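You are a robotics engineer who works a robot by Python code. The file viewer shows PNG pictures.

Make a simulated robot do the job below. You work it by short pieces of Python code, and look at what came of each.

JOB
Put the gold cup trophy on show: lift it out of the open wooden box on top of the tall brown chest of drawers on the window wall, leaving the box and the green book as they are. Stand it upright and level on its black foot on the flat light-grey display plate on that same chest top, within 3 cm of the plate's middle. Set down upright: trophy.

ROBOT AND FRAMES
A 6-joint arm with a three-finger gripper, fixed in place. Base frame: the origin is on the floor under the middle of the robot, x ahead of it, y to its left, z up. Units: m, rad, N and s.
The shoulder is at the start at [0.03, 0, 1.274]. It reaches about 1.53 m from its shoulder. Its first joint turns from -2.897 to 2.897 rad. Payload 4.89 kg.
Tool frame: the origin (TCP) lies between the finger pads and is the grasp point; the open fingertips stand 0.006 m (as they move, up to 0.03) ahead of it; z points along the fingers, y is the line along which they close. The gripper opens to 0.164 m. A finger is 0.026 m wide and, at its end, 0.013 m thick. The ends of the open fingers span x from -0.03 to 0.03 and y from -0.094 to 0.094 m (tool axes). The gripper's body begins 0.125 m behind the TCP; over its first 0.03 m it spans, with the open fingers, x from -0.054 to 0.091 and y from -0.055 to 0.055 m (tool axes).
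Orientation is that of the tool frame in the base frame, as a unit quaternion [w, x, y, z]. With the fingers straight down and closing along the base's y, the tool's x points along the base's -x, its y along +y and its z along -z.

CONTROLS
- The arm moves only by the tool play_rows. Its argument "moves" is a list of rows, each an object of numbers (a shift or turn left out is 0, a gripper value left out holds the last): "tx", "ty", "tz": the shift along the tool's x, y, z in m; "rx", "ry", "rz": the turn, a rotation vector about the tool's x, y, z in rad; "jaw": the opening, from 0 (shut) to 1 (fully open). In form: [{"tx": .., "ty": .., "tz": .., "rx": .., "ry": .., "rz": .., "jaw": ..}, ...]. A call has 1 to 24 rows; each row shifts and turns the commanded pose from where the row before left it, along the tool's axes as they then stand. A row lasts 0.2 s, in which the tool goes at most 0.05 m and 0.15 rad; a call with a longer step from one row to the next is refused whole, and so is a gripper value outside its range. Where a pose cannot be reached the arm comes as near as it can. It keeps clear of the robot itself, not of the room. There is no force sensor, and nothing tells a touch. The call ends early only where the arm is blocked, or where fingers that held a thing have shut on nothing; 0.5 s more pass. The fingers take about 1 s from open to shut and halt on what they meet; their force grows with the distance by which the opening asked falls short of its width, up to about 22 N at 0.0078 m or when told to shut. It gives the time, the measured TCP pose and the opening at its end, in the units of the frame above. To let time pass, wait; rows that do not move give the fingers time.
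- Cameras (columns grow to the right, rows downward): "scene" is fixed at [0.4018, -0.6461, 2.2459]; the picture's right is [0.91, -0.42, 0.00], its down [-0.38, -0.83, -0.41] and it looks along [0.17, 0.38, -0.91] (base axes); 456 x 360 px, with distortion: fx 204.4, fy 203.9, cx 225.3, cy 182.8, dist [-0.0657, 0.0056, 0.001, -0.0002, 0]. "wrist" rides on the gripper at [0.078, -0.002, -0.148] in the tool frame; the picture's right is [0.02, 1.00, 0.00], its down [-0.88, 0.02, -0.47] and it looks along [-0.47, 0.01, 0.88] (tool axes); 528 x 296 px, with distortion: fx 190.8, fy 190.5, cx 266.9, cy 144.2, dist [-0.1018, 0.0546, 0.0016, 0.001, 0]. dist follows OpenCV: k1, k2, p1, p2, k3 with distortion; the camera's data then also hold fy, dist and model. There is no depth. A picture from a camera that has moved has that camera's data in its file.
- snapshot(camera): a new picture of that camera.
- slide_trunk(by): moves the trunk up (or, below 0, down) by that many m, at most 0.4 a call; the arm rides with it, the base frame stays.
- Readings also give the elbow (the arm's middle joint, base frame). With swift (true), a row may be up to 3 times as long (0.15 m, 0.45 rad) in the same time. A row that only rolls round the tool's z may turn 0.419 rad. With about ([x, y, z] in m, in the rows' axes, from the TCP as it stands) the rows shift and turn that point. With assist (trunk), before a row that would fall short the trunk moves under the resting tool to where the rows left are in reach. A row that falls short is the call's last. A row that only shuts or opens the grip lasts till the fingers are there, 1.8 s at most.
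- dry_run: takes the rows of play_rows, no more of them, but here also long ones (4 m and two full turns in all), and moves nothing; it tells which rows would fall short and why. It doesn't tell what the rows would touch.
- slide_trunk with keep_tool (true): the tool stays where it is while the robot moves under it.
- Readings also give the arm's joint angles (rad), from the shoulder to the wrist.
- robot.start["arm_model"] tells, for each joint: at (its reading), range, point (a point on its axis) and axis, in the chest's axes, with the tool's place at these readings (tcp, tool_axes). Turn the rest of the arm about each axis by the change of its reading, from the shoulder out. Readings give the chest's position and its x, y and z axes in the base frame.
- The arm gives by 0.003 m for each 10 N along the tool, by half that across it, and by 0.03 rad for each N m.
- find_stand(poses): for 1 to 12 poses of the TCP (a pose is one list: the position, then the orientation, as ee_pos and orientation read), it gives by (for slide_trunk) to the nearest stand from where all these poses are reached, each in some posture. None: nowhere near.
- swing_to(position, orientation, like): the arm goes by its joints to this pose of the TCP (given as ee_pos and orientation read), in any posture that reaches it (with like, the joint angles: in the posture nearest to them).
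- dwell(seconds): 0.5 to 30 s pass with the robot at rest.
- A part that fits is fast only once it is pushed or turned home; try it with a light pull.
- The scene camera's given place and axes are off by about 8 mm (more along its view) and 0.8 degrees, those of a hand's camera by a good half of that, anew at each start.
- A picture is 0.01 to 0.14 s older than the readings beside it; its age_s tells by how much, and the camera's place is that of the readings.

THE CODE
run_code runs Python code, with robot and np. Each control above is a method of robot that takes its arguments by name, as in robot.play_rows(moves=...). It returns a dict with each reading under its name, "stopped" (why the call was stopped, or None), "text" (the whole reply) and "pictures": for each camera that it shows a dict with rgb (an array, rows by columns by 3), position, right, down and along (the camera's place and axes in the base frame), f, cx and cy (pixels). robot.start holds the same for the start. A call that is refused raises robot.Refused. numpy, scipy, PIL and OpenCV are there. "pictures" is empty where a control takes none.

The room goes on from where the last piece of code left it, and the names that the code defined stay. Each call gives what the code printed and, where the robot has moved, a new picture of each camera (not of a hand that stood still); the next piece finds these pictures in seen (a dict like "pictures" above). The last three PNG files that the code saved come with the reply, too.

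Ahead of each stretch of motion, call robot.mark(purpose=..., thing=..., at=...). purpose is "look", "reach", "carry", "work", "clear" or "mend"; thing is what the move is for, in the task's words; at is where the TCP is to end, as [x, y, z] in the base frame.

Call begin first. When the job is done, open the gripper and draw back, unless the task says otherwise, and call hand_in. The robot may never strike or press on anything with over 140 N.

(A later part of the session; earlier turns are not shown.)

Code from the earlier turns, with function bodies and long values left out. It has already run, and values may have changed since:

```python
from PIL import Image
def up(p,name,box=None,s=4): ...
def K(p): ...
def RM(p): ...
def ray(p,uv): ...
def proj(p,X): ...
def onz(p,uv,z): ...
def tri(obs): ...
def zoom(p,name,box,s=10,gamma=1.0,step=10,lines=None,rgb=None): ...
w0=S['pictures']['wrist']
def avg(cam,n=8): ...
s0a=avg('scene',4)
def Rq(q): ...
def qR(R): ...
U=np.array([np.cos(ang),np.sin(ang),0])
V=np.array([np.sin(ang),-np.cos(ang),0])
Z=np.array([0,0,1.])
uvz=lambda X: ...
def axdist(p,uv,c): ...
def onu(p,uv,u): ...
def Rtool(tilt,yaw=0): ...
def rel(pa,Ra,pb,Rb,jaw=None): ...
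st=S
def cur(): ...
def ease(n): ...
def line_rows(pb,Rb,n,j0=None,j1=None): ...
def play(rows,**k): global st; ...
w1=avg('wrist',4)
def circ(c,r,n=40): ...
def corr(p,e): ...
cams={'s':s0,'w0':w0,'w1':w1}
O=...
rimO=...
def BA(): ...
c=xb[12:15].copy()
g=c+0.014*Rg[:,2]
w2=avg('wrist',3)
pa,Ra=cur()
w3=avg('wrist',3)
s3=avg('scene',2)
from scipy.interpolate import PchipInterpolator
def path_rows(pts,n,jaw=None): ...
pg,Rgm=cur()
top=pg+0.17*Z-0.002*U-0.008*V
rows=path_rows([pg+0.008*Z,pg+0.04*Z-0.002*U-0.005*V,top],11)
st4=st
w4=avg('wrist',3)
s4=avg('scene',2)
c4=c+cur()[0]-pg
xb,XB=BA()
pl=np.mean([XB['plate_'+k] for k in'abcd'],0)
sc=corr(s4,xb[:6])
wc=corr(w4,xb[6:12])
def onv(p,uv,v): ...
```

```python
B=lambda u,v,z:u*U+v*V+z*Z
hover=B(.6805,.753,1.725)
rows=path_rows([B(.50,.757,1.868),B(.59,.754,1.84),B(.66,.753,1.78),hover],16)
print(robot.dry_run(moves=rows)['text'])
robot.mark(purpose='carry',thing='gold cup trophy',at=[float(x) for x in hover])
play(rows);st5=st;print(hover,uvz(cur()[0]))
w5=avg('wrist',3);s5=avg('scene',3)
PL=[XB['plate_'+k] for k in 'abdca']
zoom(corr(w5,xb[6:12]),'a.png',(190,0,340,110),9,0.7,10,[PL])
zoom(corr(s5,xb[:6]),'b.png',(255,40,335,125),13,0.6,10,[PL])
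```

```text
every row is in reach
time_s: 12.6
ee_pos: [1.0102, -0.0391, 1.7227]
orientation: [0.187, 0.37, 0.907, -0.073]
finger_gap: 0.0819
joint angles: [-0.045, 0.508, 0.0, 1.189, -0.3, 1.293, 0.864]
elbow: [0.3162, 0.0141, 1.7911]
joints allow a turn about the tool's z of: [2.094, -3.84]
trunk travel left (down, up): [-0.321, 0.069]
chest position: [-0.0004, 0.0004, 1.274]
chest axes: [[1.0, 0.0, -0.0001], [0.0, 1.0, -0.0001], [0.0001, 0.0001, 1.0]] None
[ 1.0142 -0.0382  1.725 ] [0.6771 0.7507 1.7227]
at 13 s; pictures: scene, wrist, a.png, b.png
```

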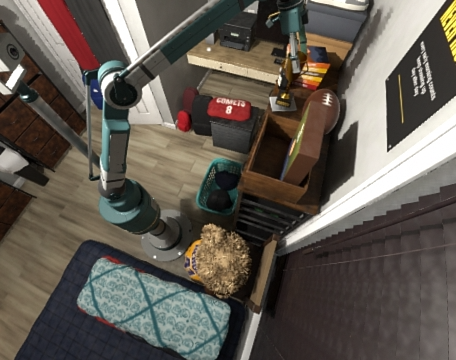

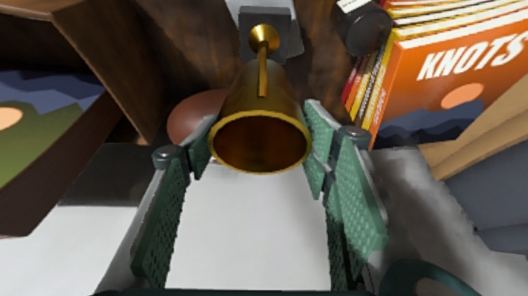

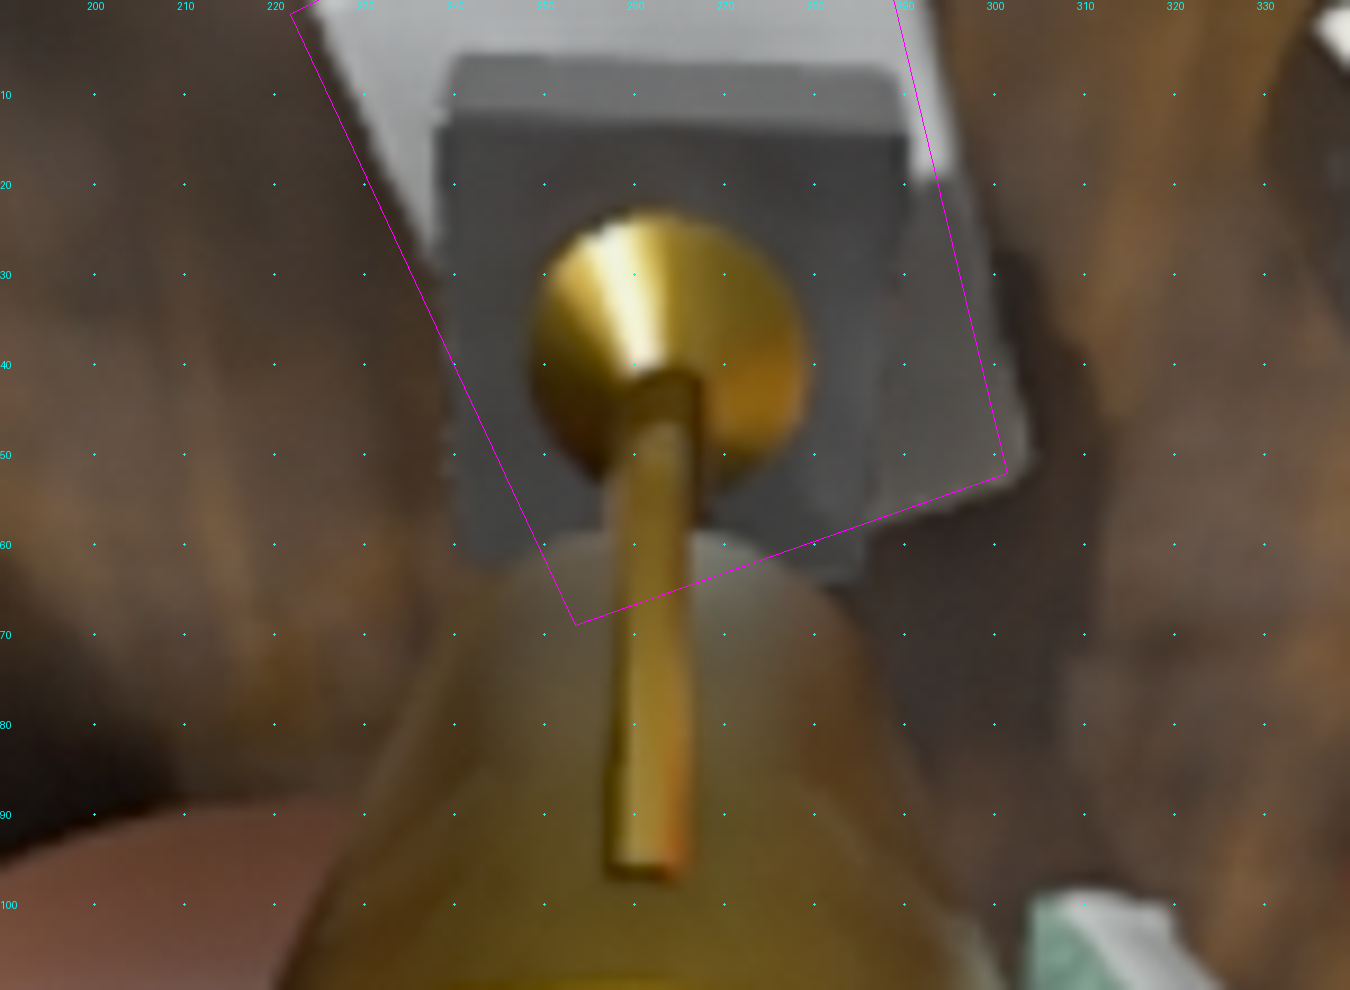

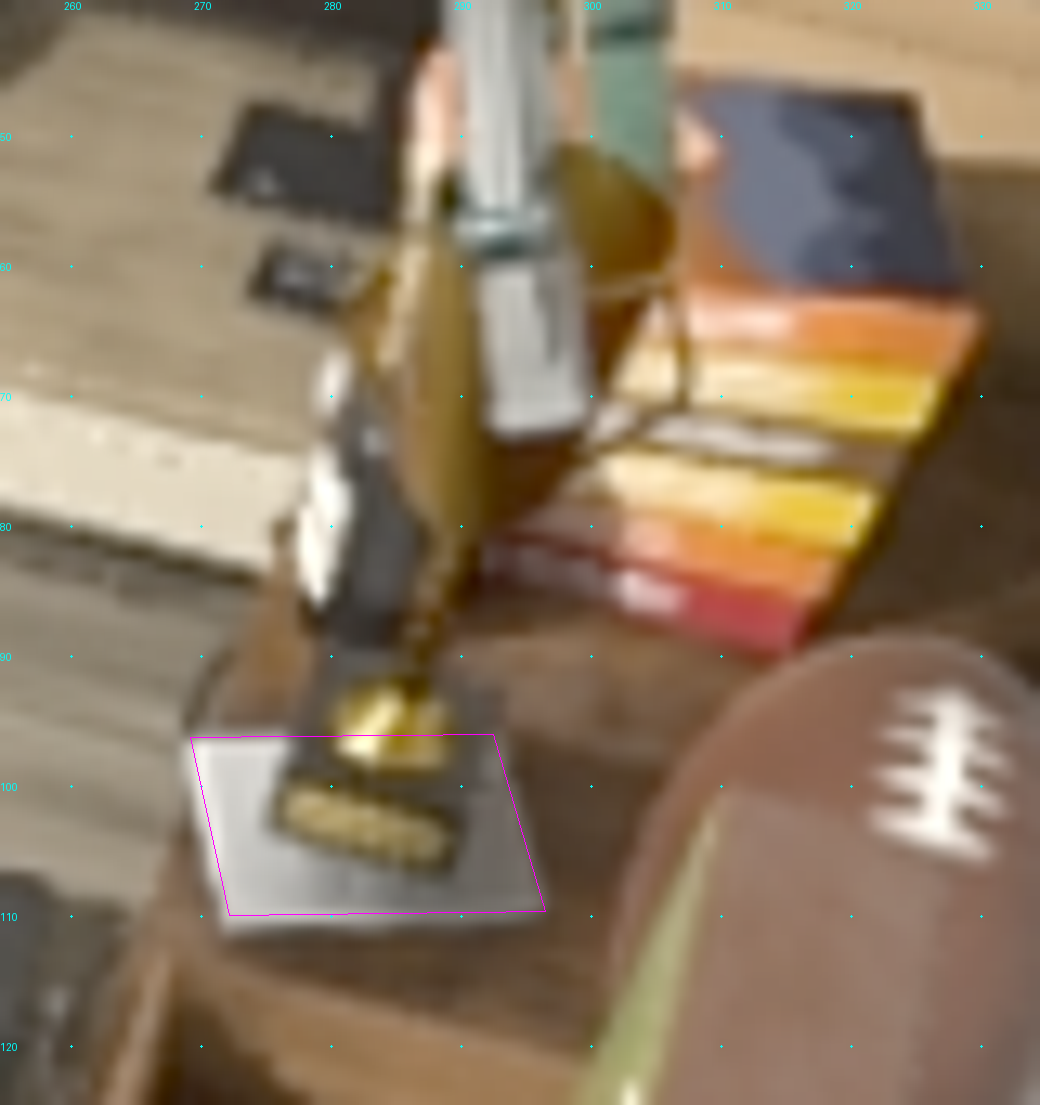

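```python
cams['w5']=w5;O['plate_b']['w5']=(304,52.7);O['plate_c']['w5']=(224.5,2)
import io,contextlib
with contextlib.redirect_stdout(io.StringIO()): xb,XB=BA()
pl=np.mean([XB['plate_'+k] for k in'abcd'],0);print('plate',uvz(pl),'foot',XB['foot_bl'][2]-st4['ee_pos'][2])
put=B(.684,.753,1.6985)
robot.mark(purpose='carry',thing='gold cup trophy',at=[float(x) for x in put])
play(path_rows([B(.6835,.753,1.709),put],7));st6=st;print(put,uvz(cur()[0]))
w6=avg('wrist',3);s6=avg('scene',3)
PL=[XB['plate_'+k] for k in 'abdca']
zoom(corr(w6,xb[6:12]),'a.png',(190,0,340,110),9,0.7,10,[PL])
zoom(corr(s6,xb[:6]),'b.png',(255,40,335,125),13,0.6,10,[PL])
```

```text
plate [0.6851 0.7492 1.4742] foot -0.22525301930265873
time_s: 14.3
ee_pos: [1.0166, -0.0342, 1.7045]
orientation: [0.188, 0.37, 0.907, -0.073]
finger_gap: 0.0819
joint angles: [-0.051, 0.508, 0.0, 1.227, -0.302, 1.295, 0.867]
elbow: [0.3165, 0.0131, 1.7923]
joints allow a turn about the tool's z of: [2.094, -3.84]
trunk travel left (down, up): [-0.321, 0.069]
chest position: [-0.0011, 0.0003, 1.2741]
chest axes: [[1.0, 0.0, 0.0005], [0.0, 1.0, 0.0], [-0.0005, 0.0, 1.0]] None
[ 1.0167 -0.0357  1.6985] [0.685  0.7519 1.7045]
at 14 s; pictures: scene, wrist, a.png, b.png
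```

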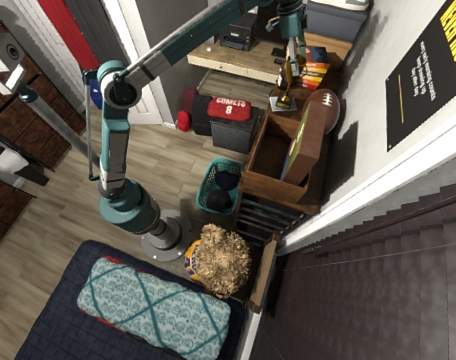

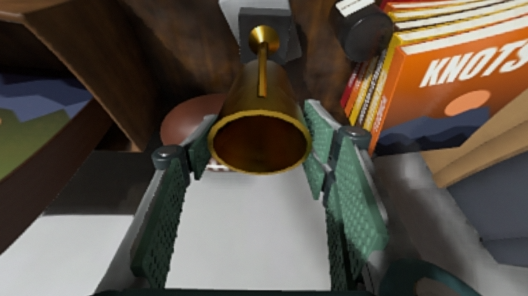

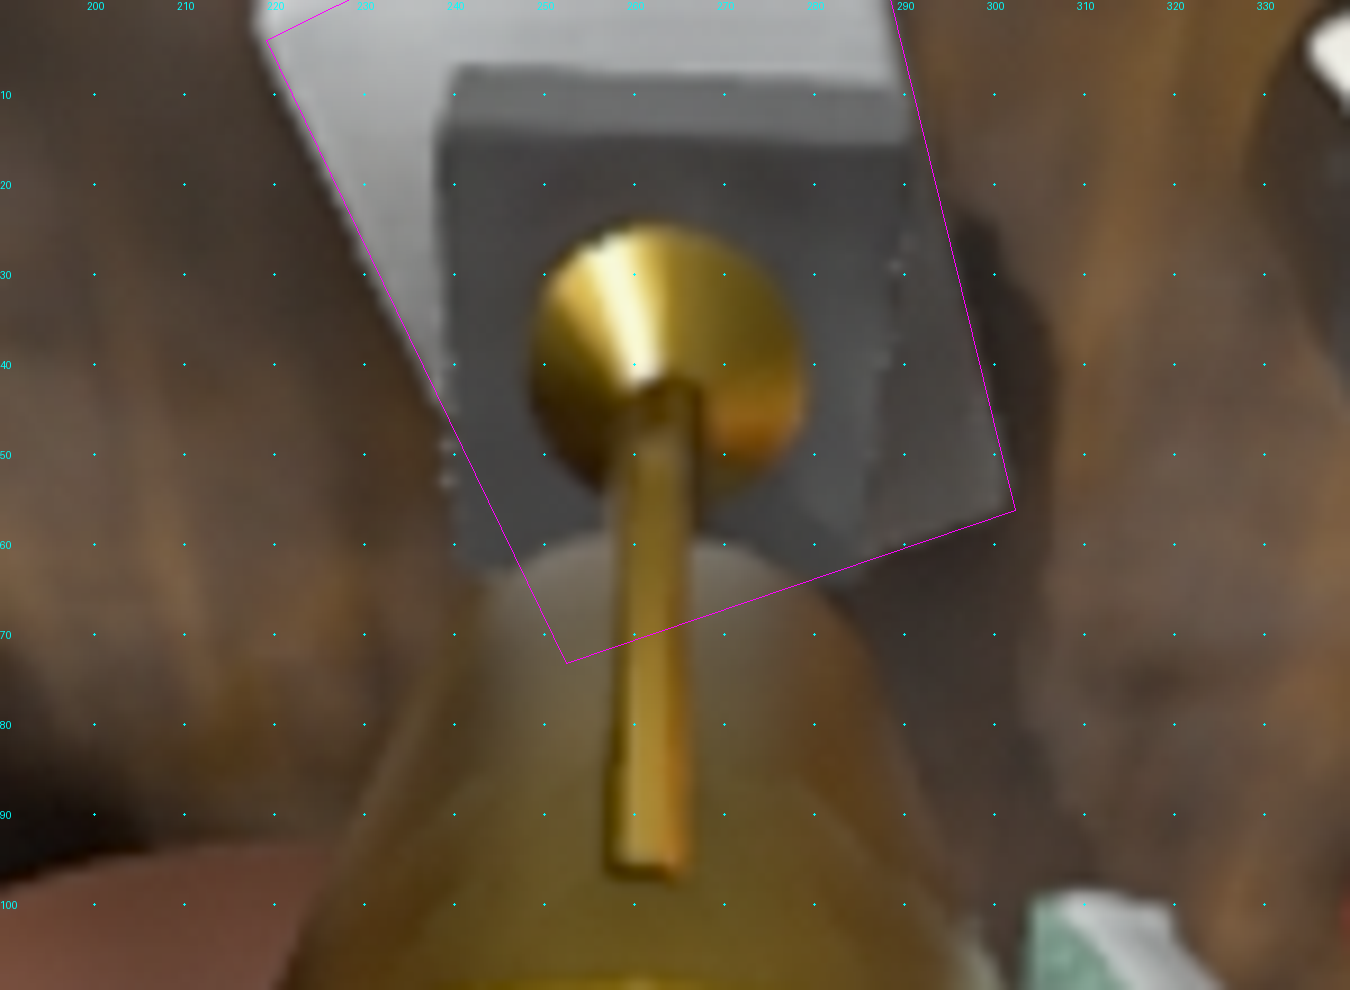

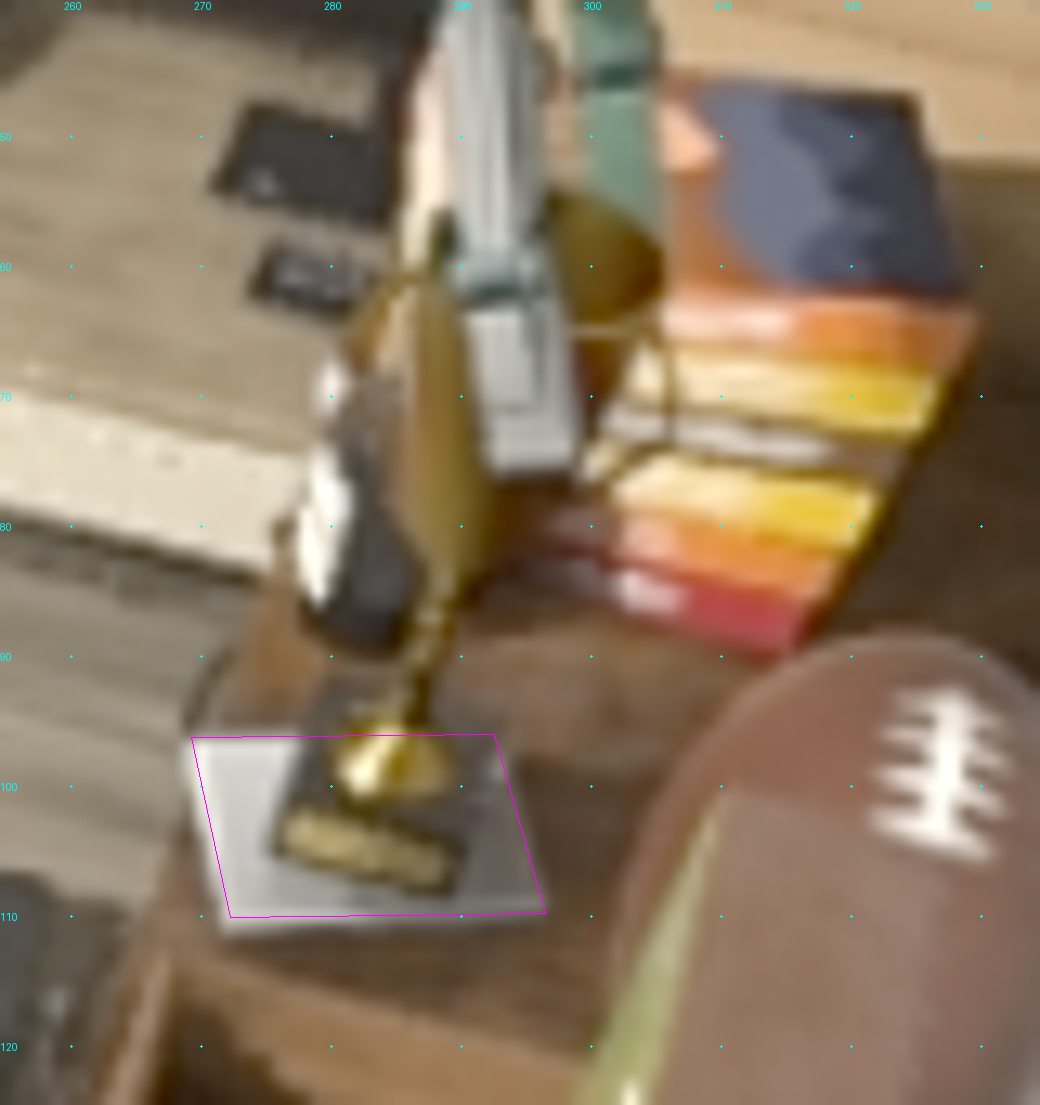

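```python
pa,Ra=cur()
end=pa-0.11*Ra[:,2]-0.07*V
rows=path_rows([pa-0.055*Ra[:,2],end],9)
for i,r in enumerate(rows): r['jaw']=min(1.0,0.72+0.05*(i+1))
rows=[{'jaw':0.54},{'jaw':0.72}]+rows
print(robot.dry_run(moves=rows)['text'])
robot.mark(purpose='clear',thing='gold cup trophy',at=[float(x) for x in end])
play(rows);st7=st
w7=avg('wrist',3);s7=avg('scene',3)
cc=np.r_[pl[:2],1.716]
zoom(corr(w7,xb[6:12]),'a.png',(200,10,340,150),8,0.7,10,[PL,circ(cc,.042)])
A=np.hstack([s0a['rgb'][35:220,232:345],s7['rgb'][35:220,232:345]])
Image.fromarray(((A/255)**.7*255).astype(np.uint8)).resize((A.shape[1]*6,A.shape[0]*6),Image.BICUBIC).save('b.png')
```

```text
every row is in reach
time_s: 18.0
ee_pos: [0.9384, 0.0415, 1.8004]
orientation: [0.186, 0.37, 0.907, -0.074]
finger_gap: 0.164
joint angles: [-0.15, 0.442, 0.0, 1.066, -0.328, 1.328, 0.965]
elbow: [0.282, 0.0388, 1.8085]
joints allow a turn about the tool's z of: [1.92, -3.84]
trunk travel left (down, up): [-0.321, 0.069]
chest position: [-0.0006, 0.0003, 1.274]
chest axes: [[1.0, 0.0001, 0.0], [-0.0001, 1.0, 0.0], [0.0, 0.0, 1.0]] None
at 18 s; pictures: scene, wrist, a.png, b.png
```

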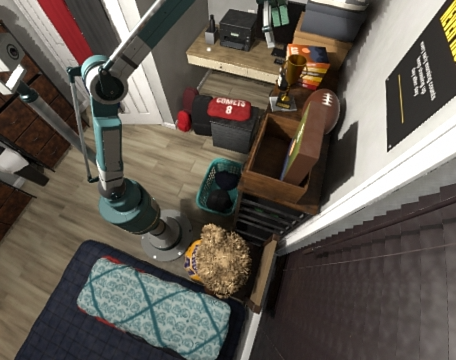

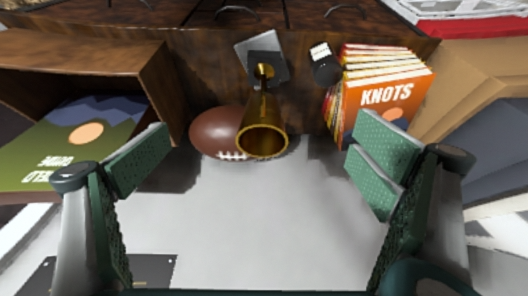

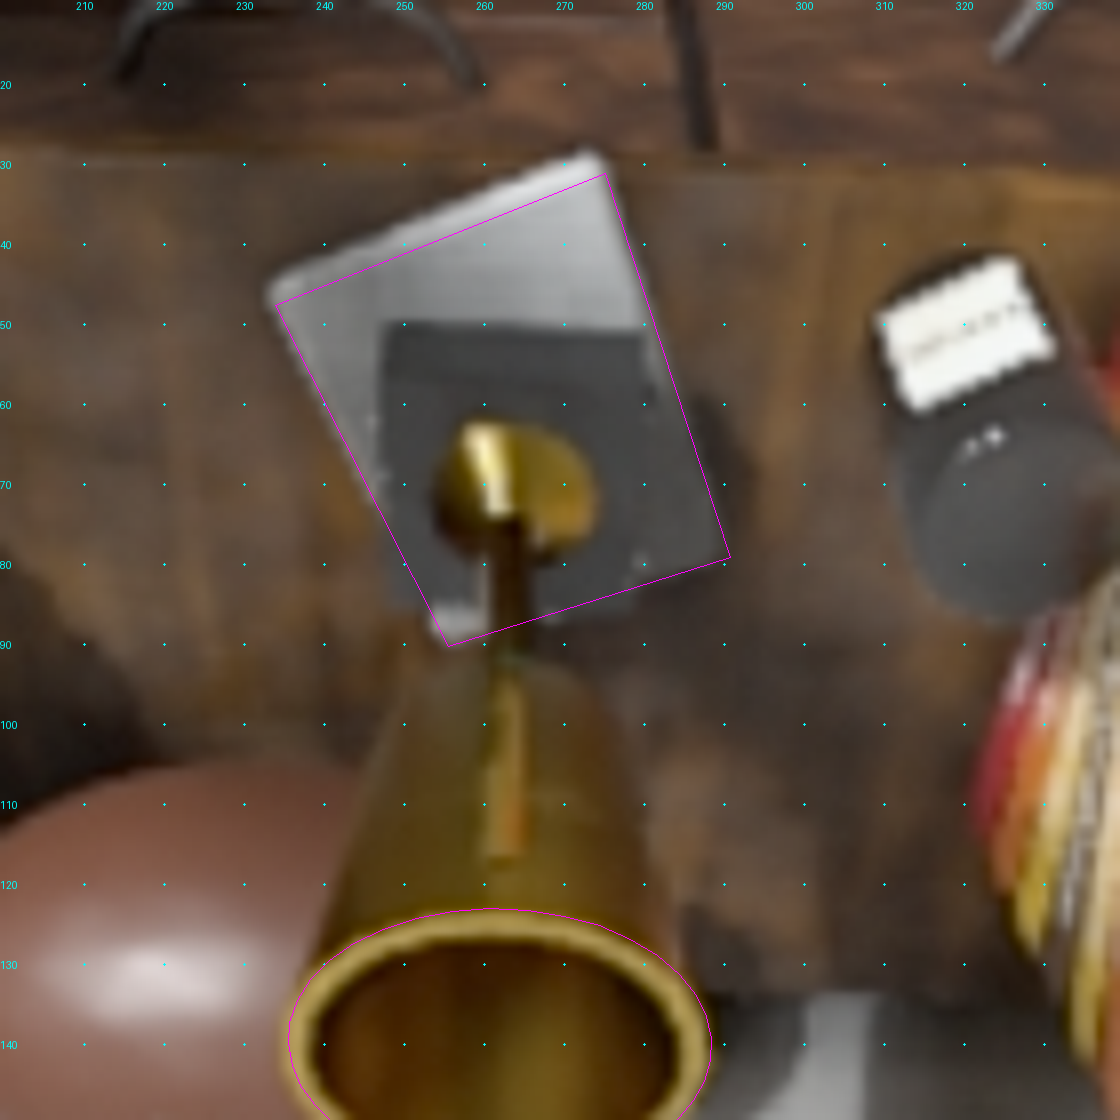

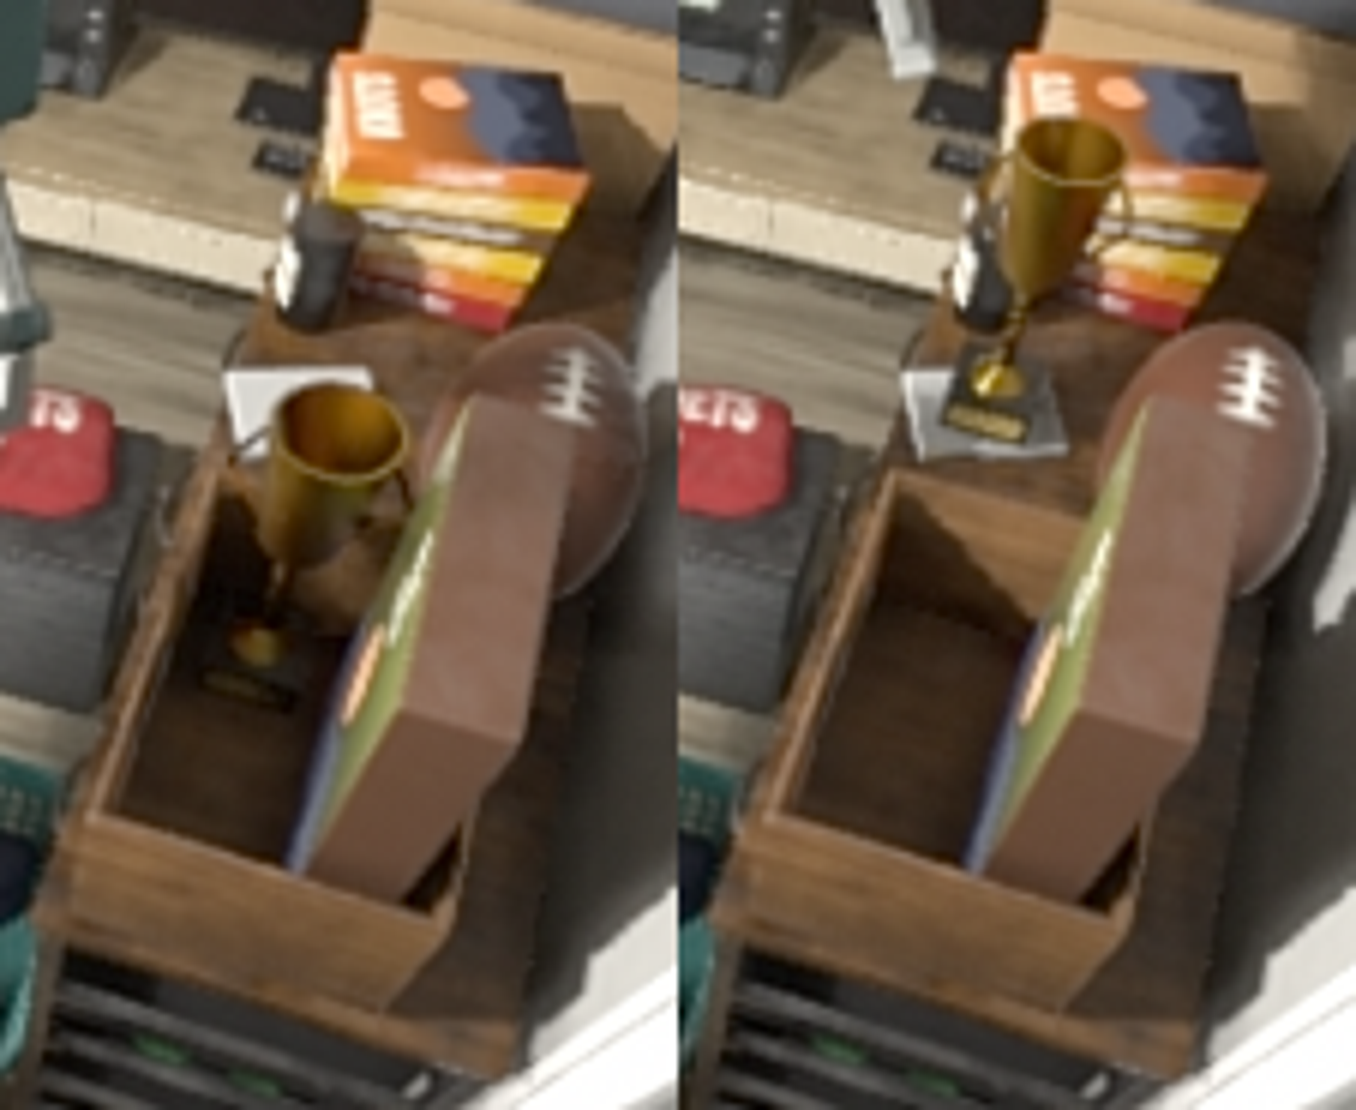

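Request:
hand_in()

```text
Handed in.
```

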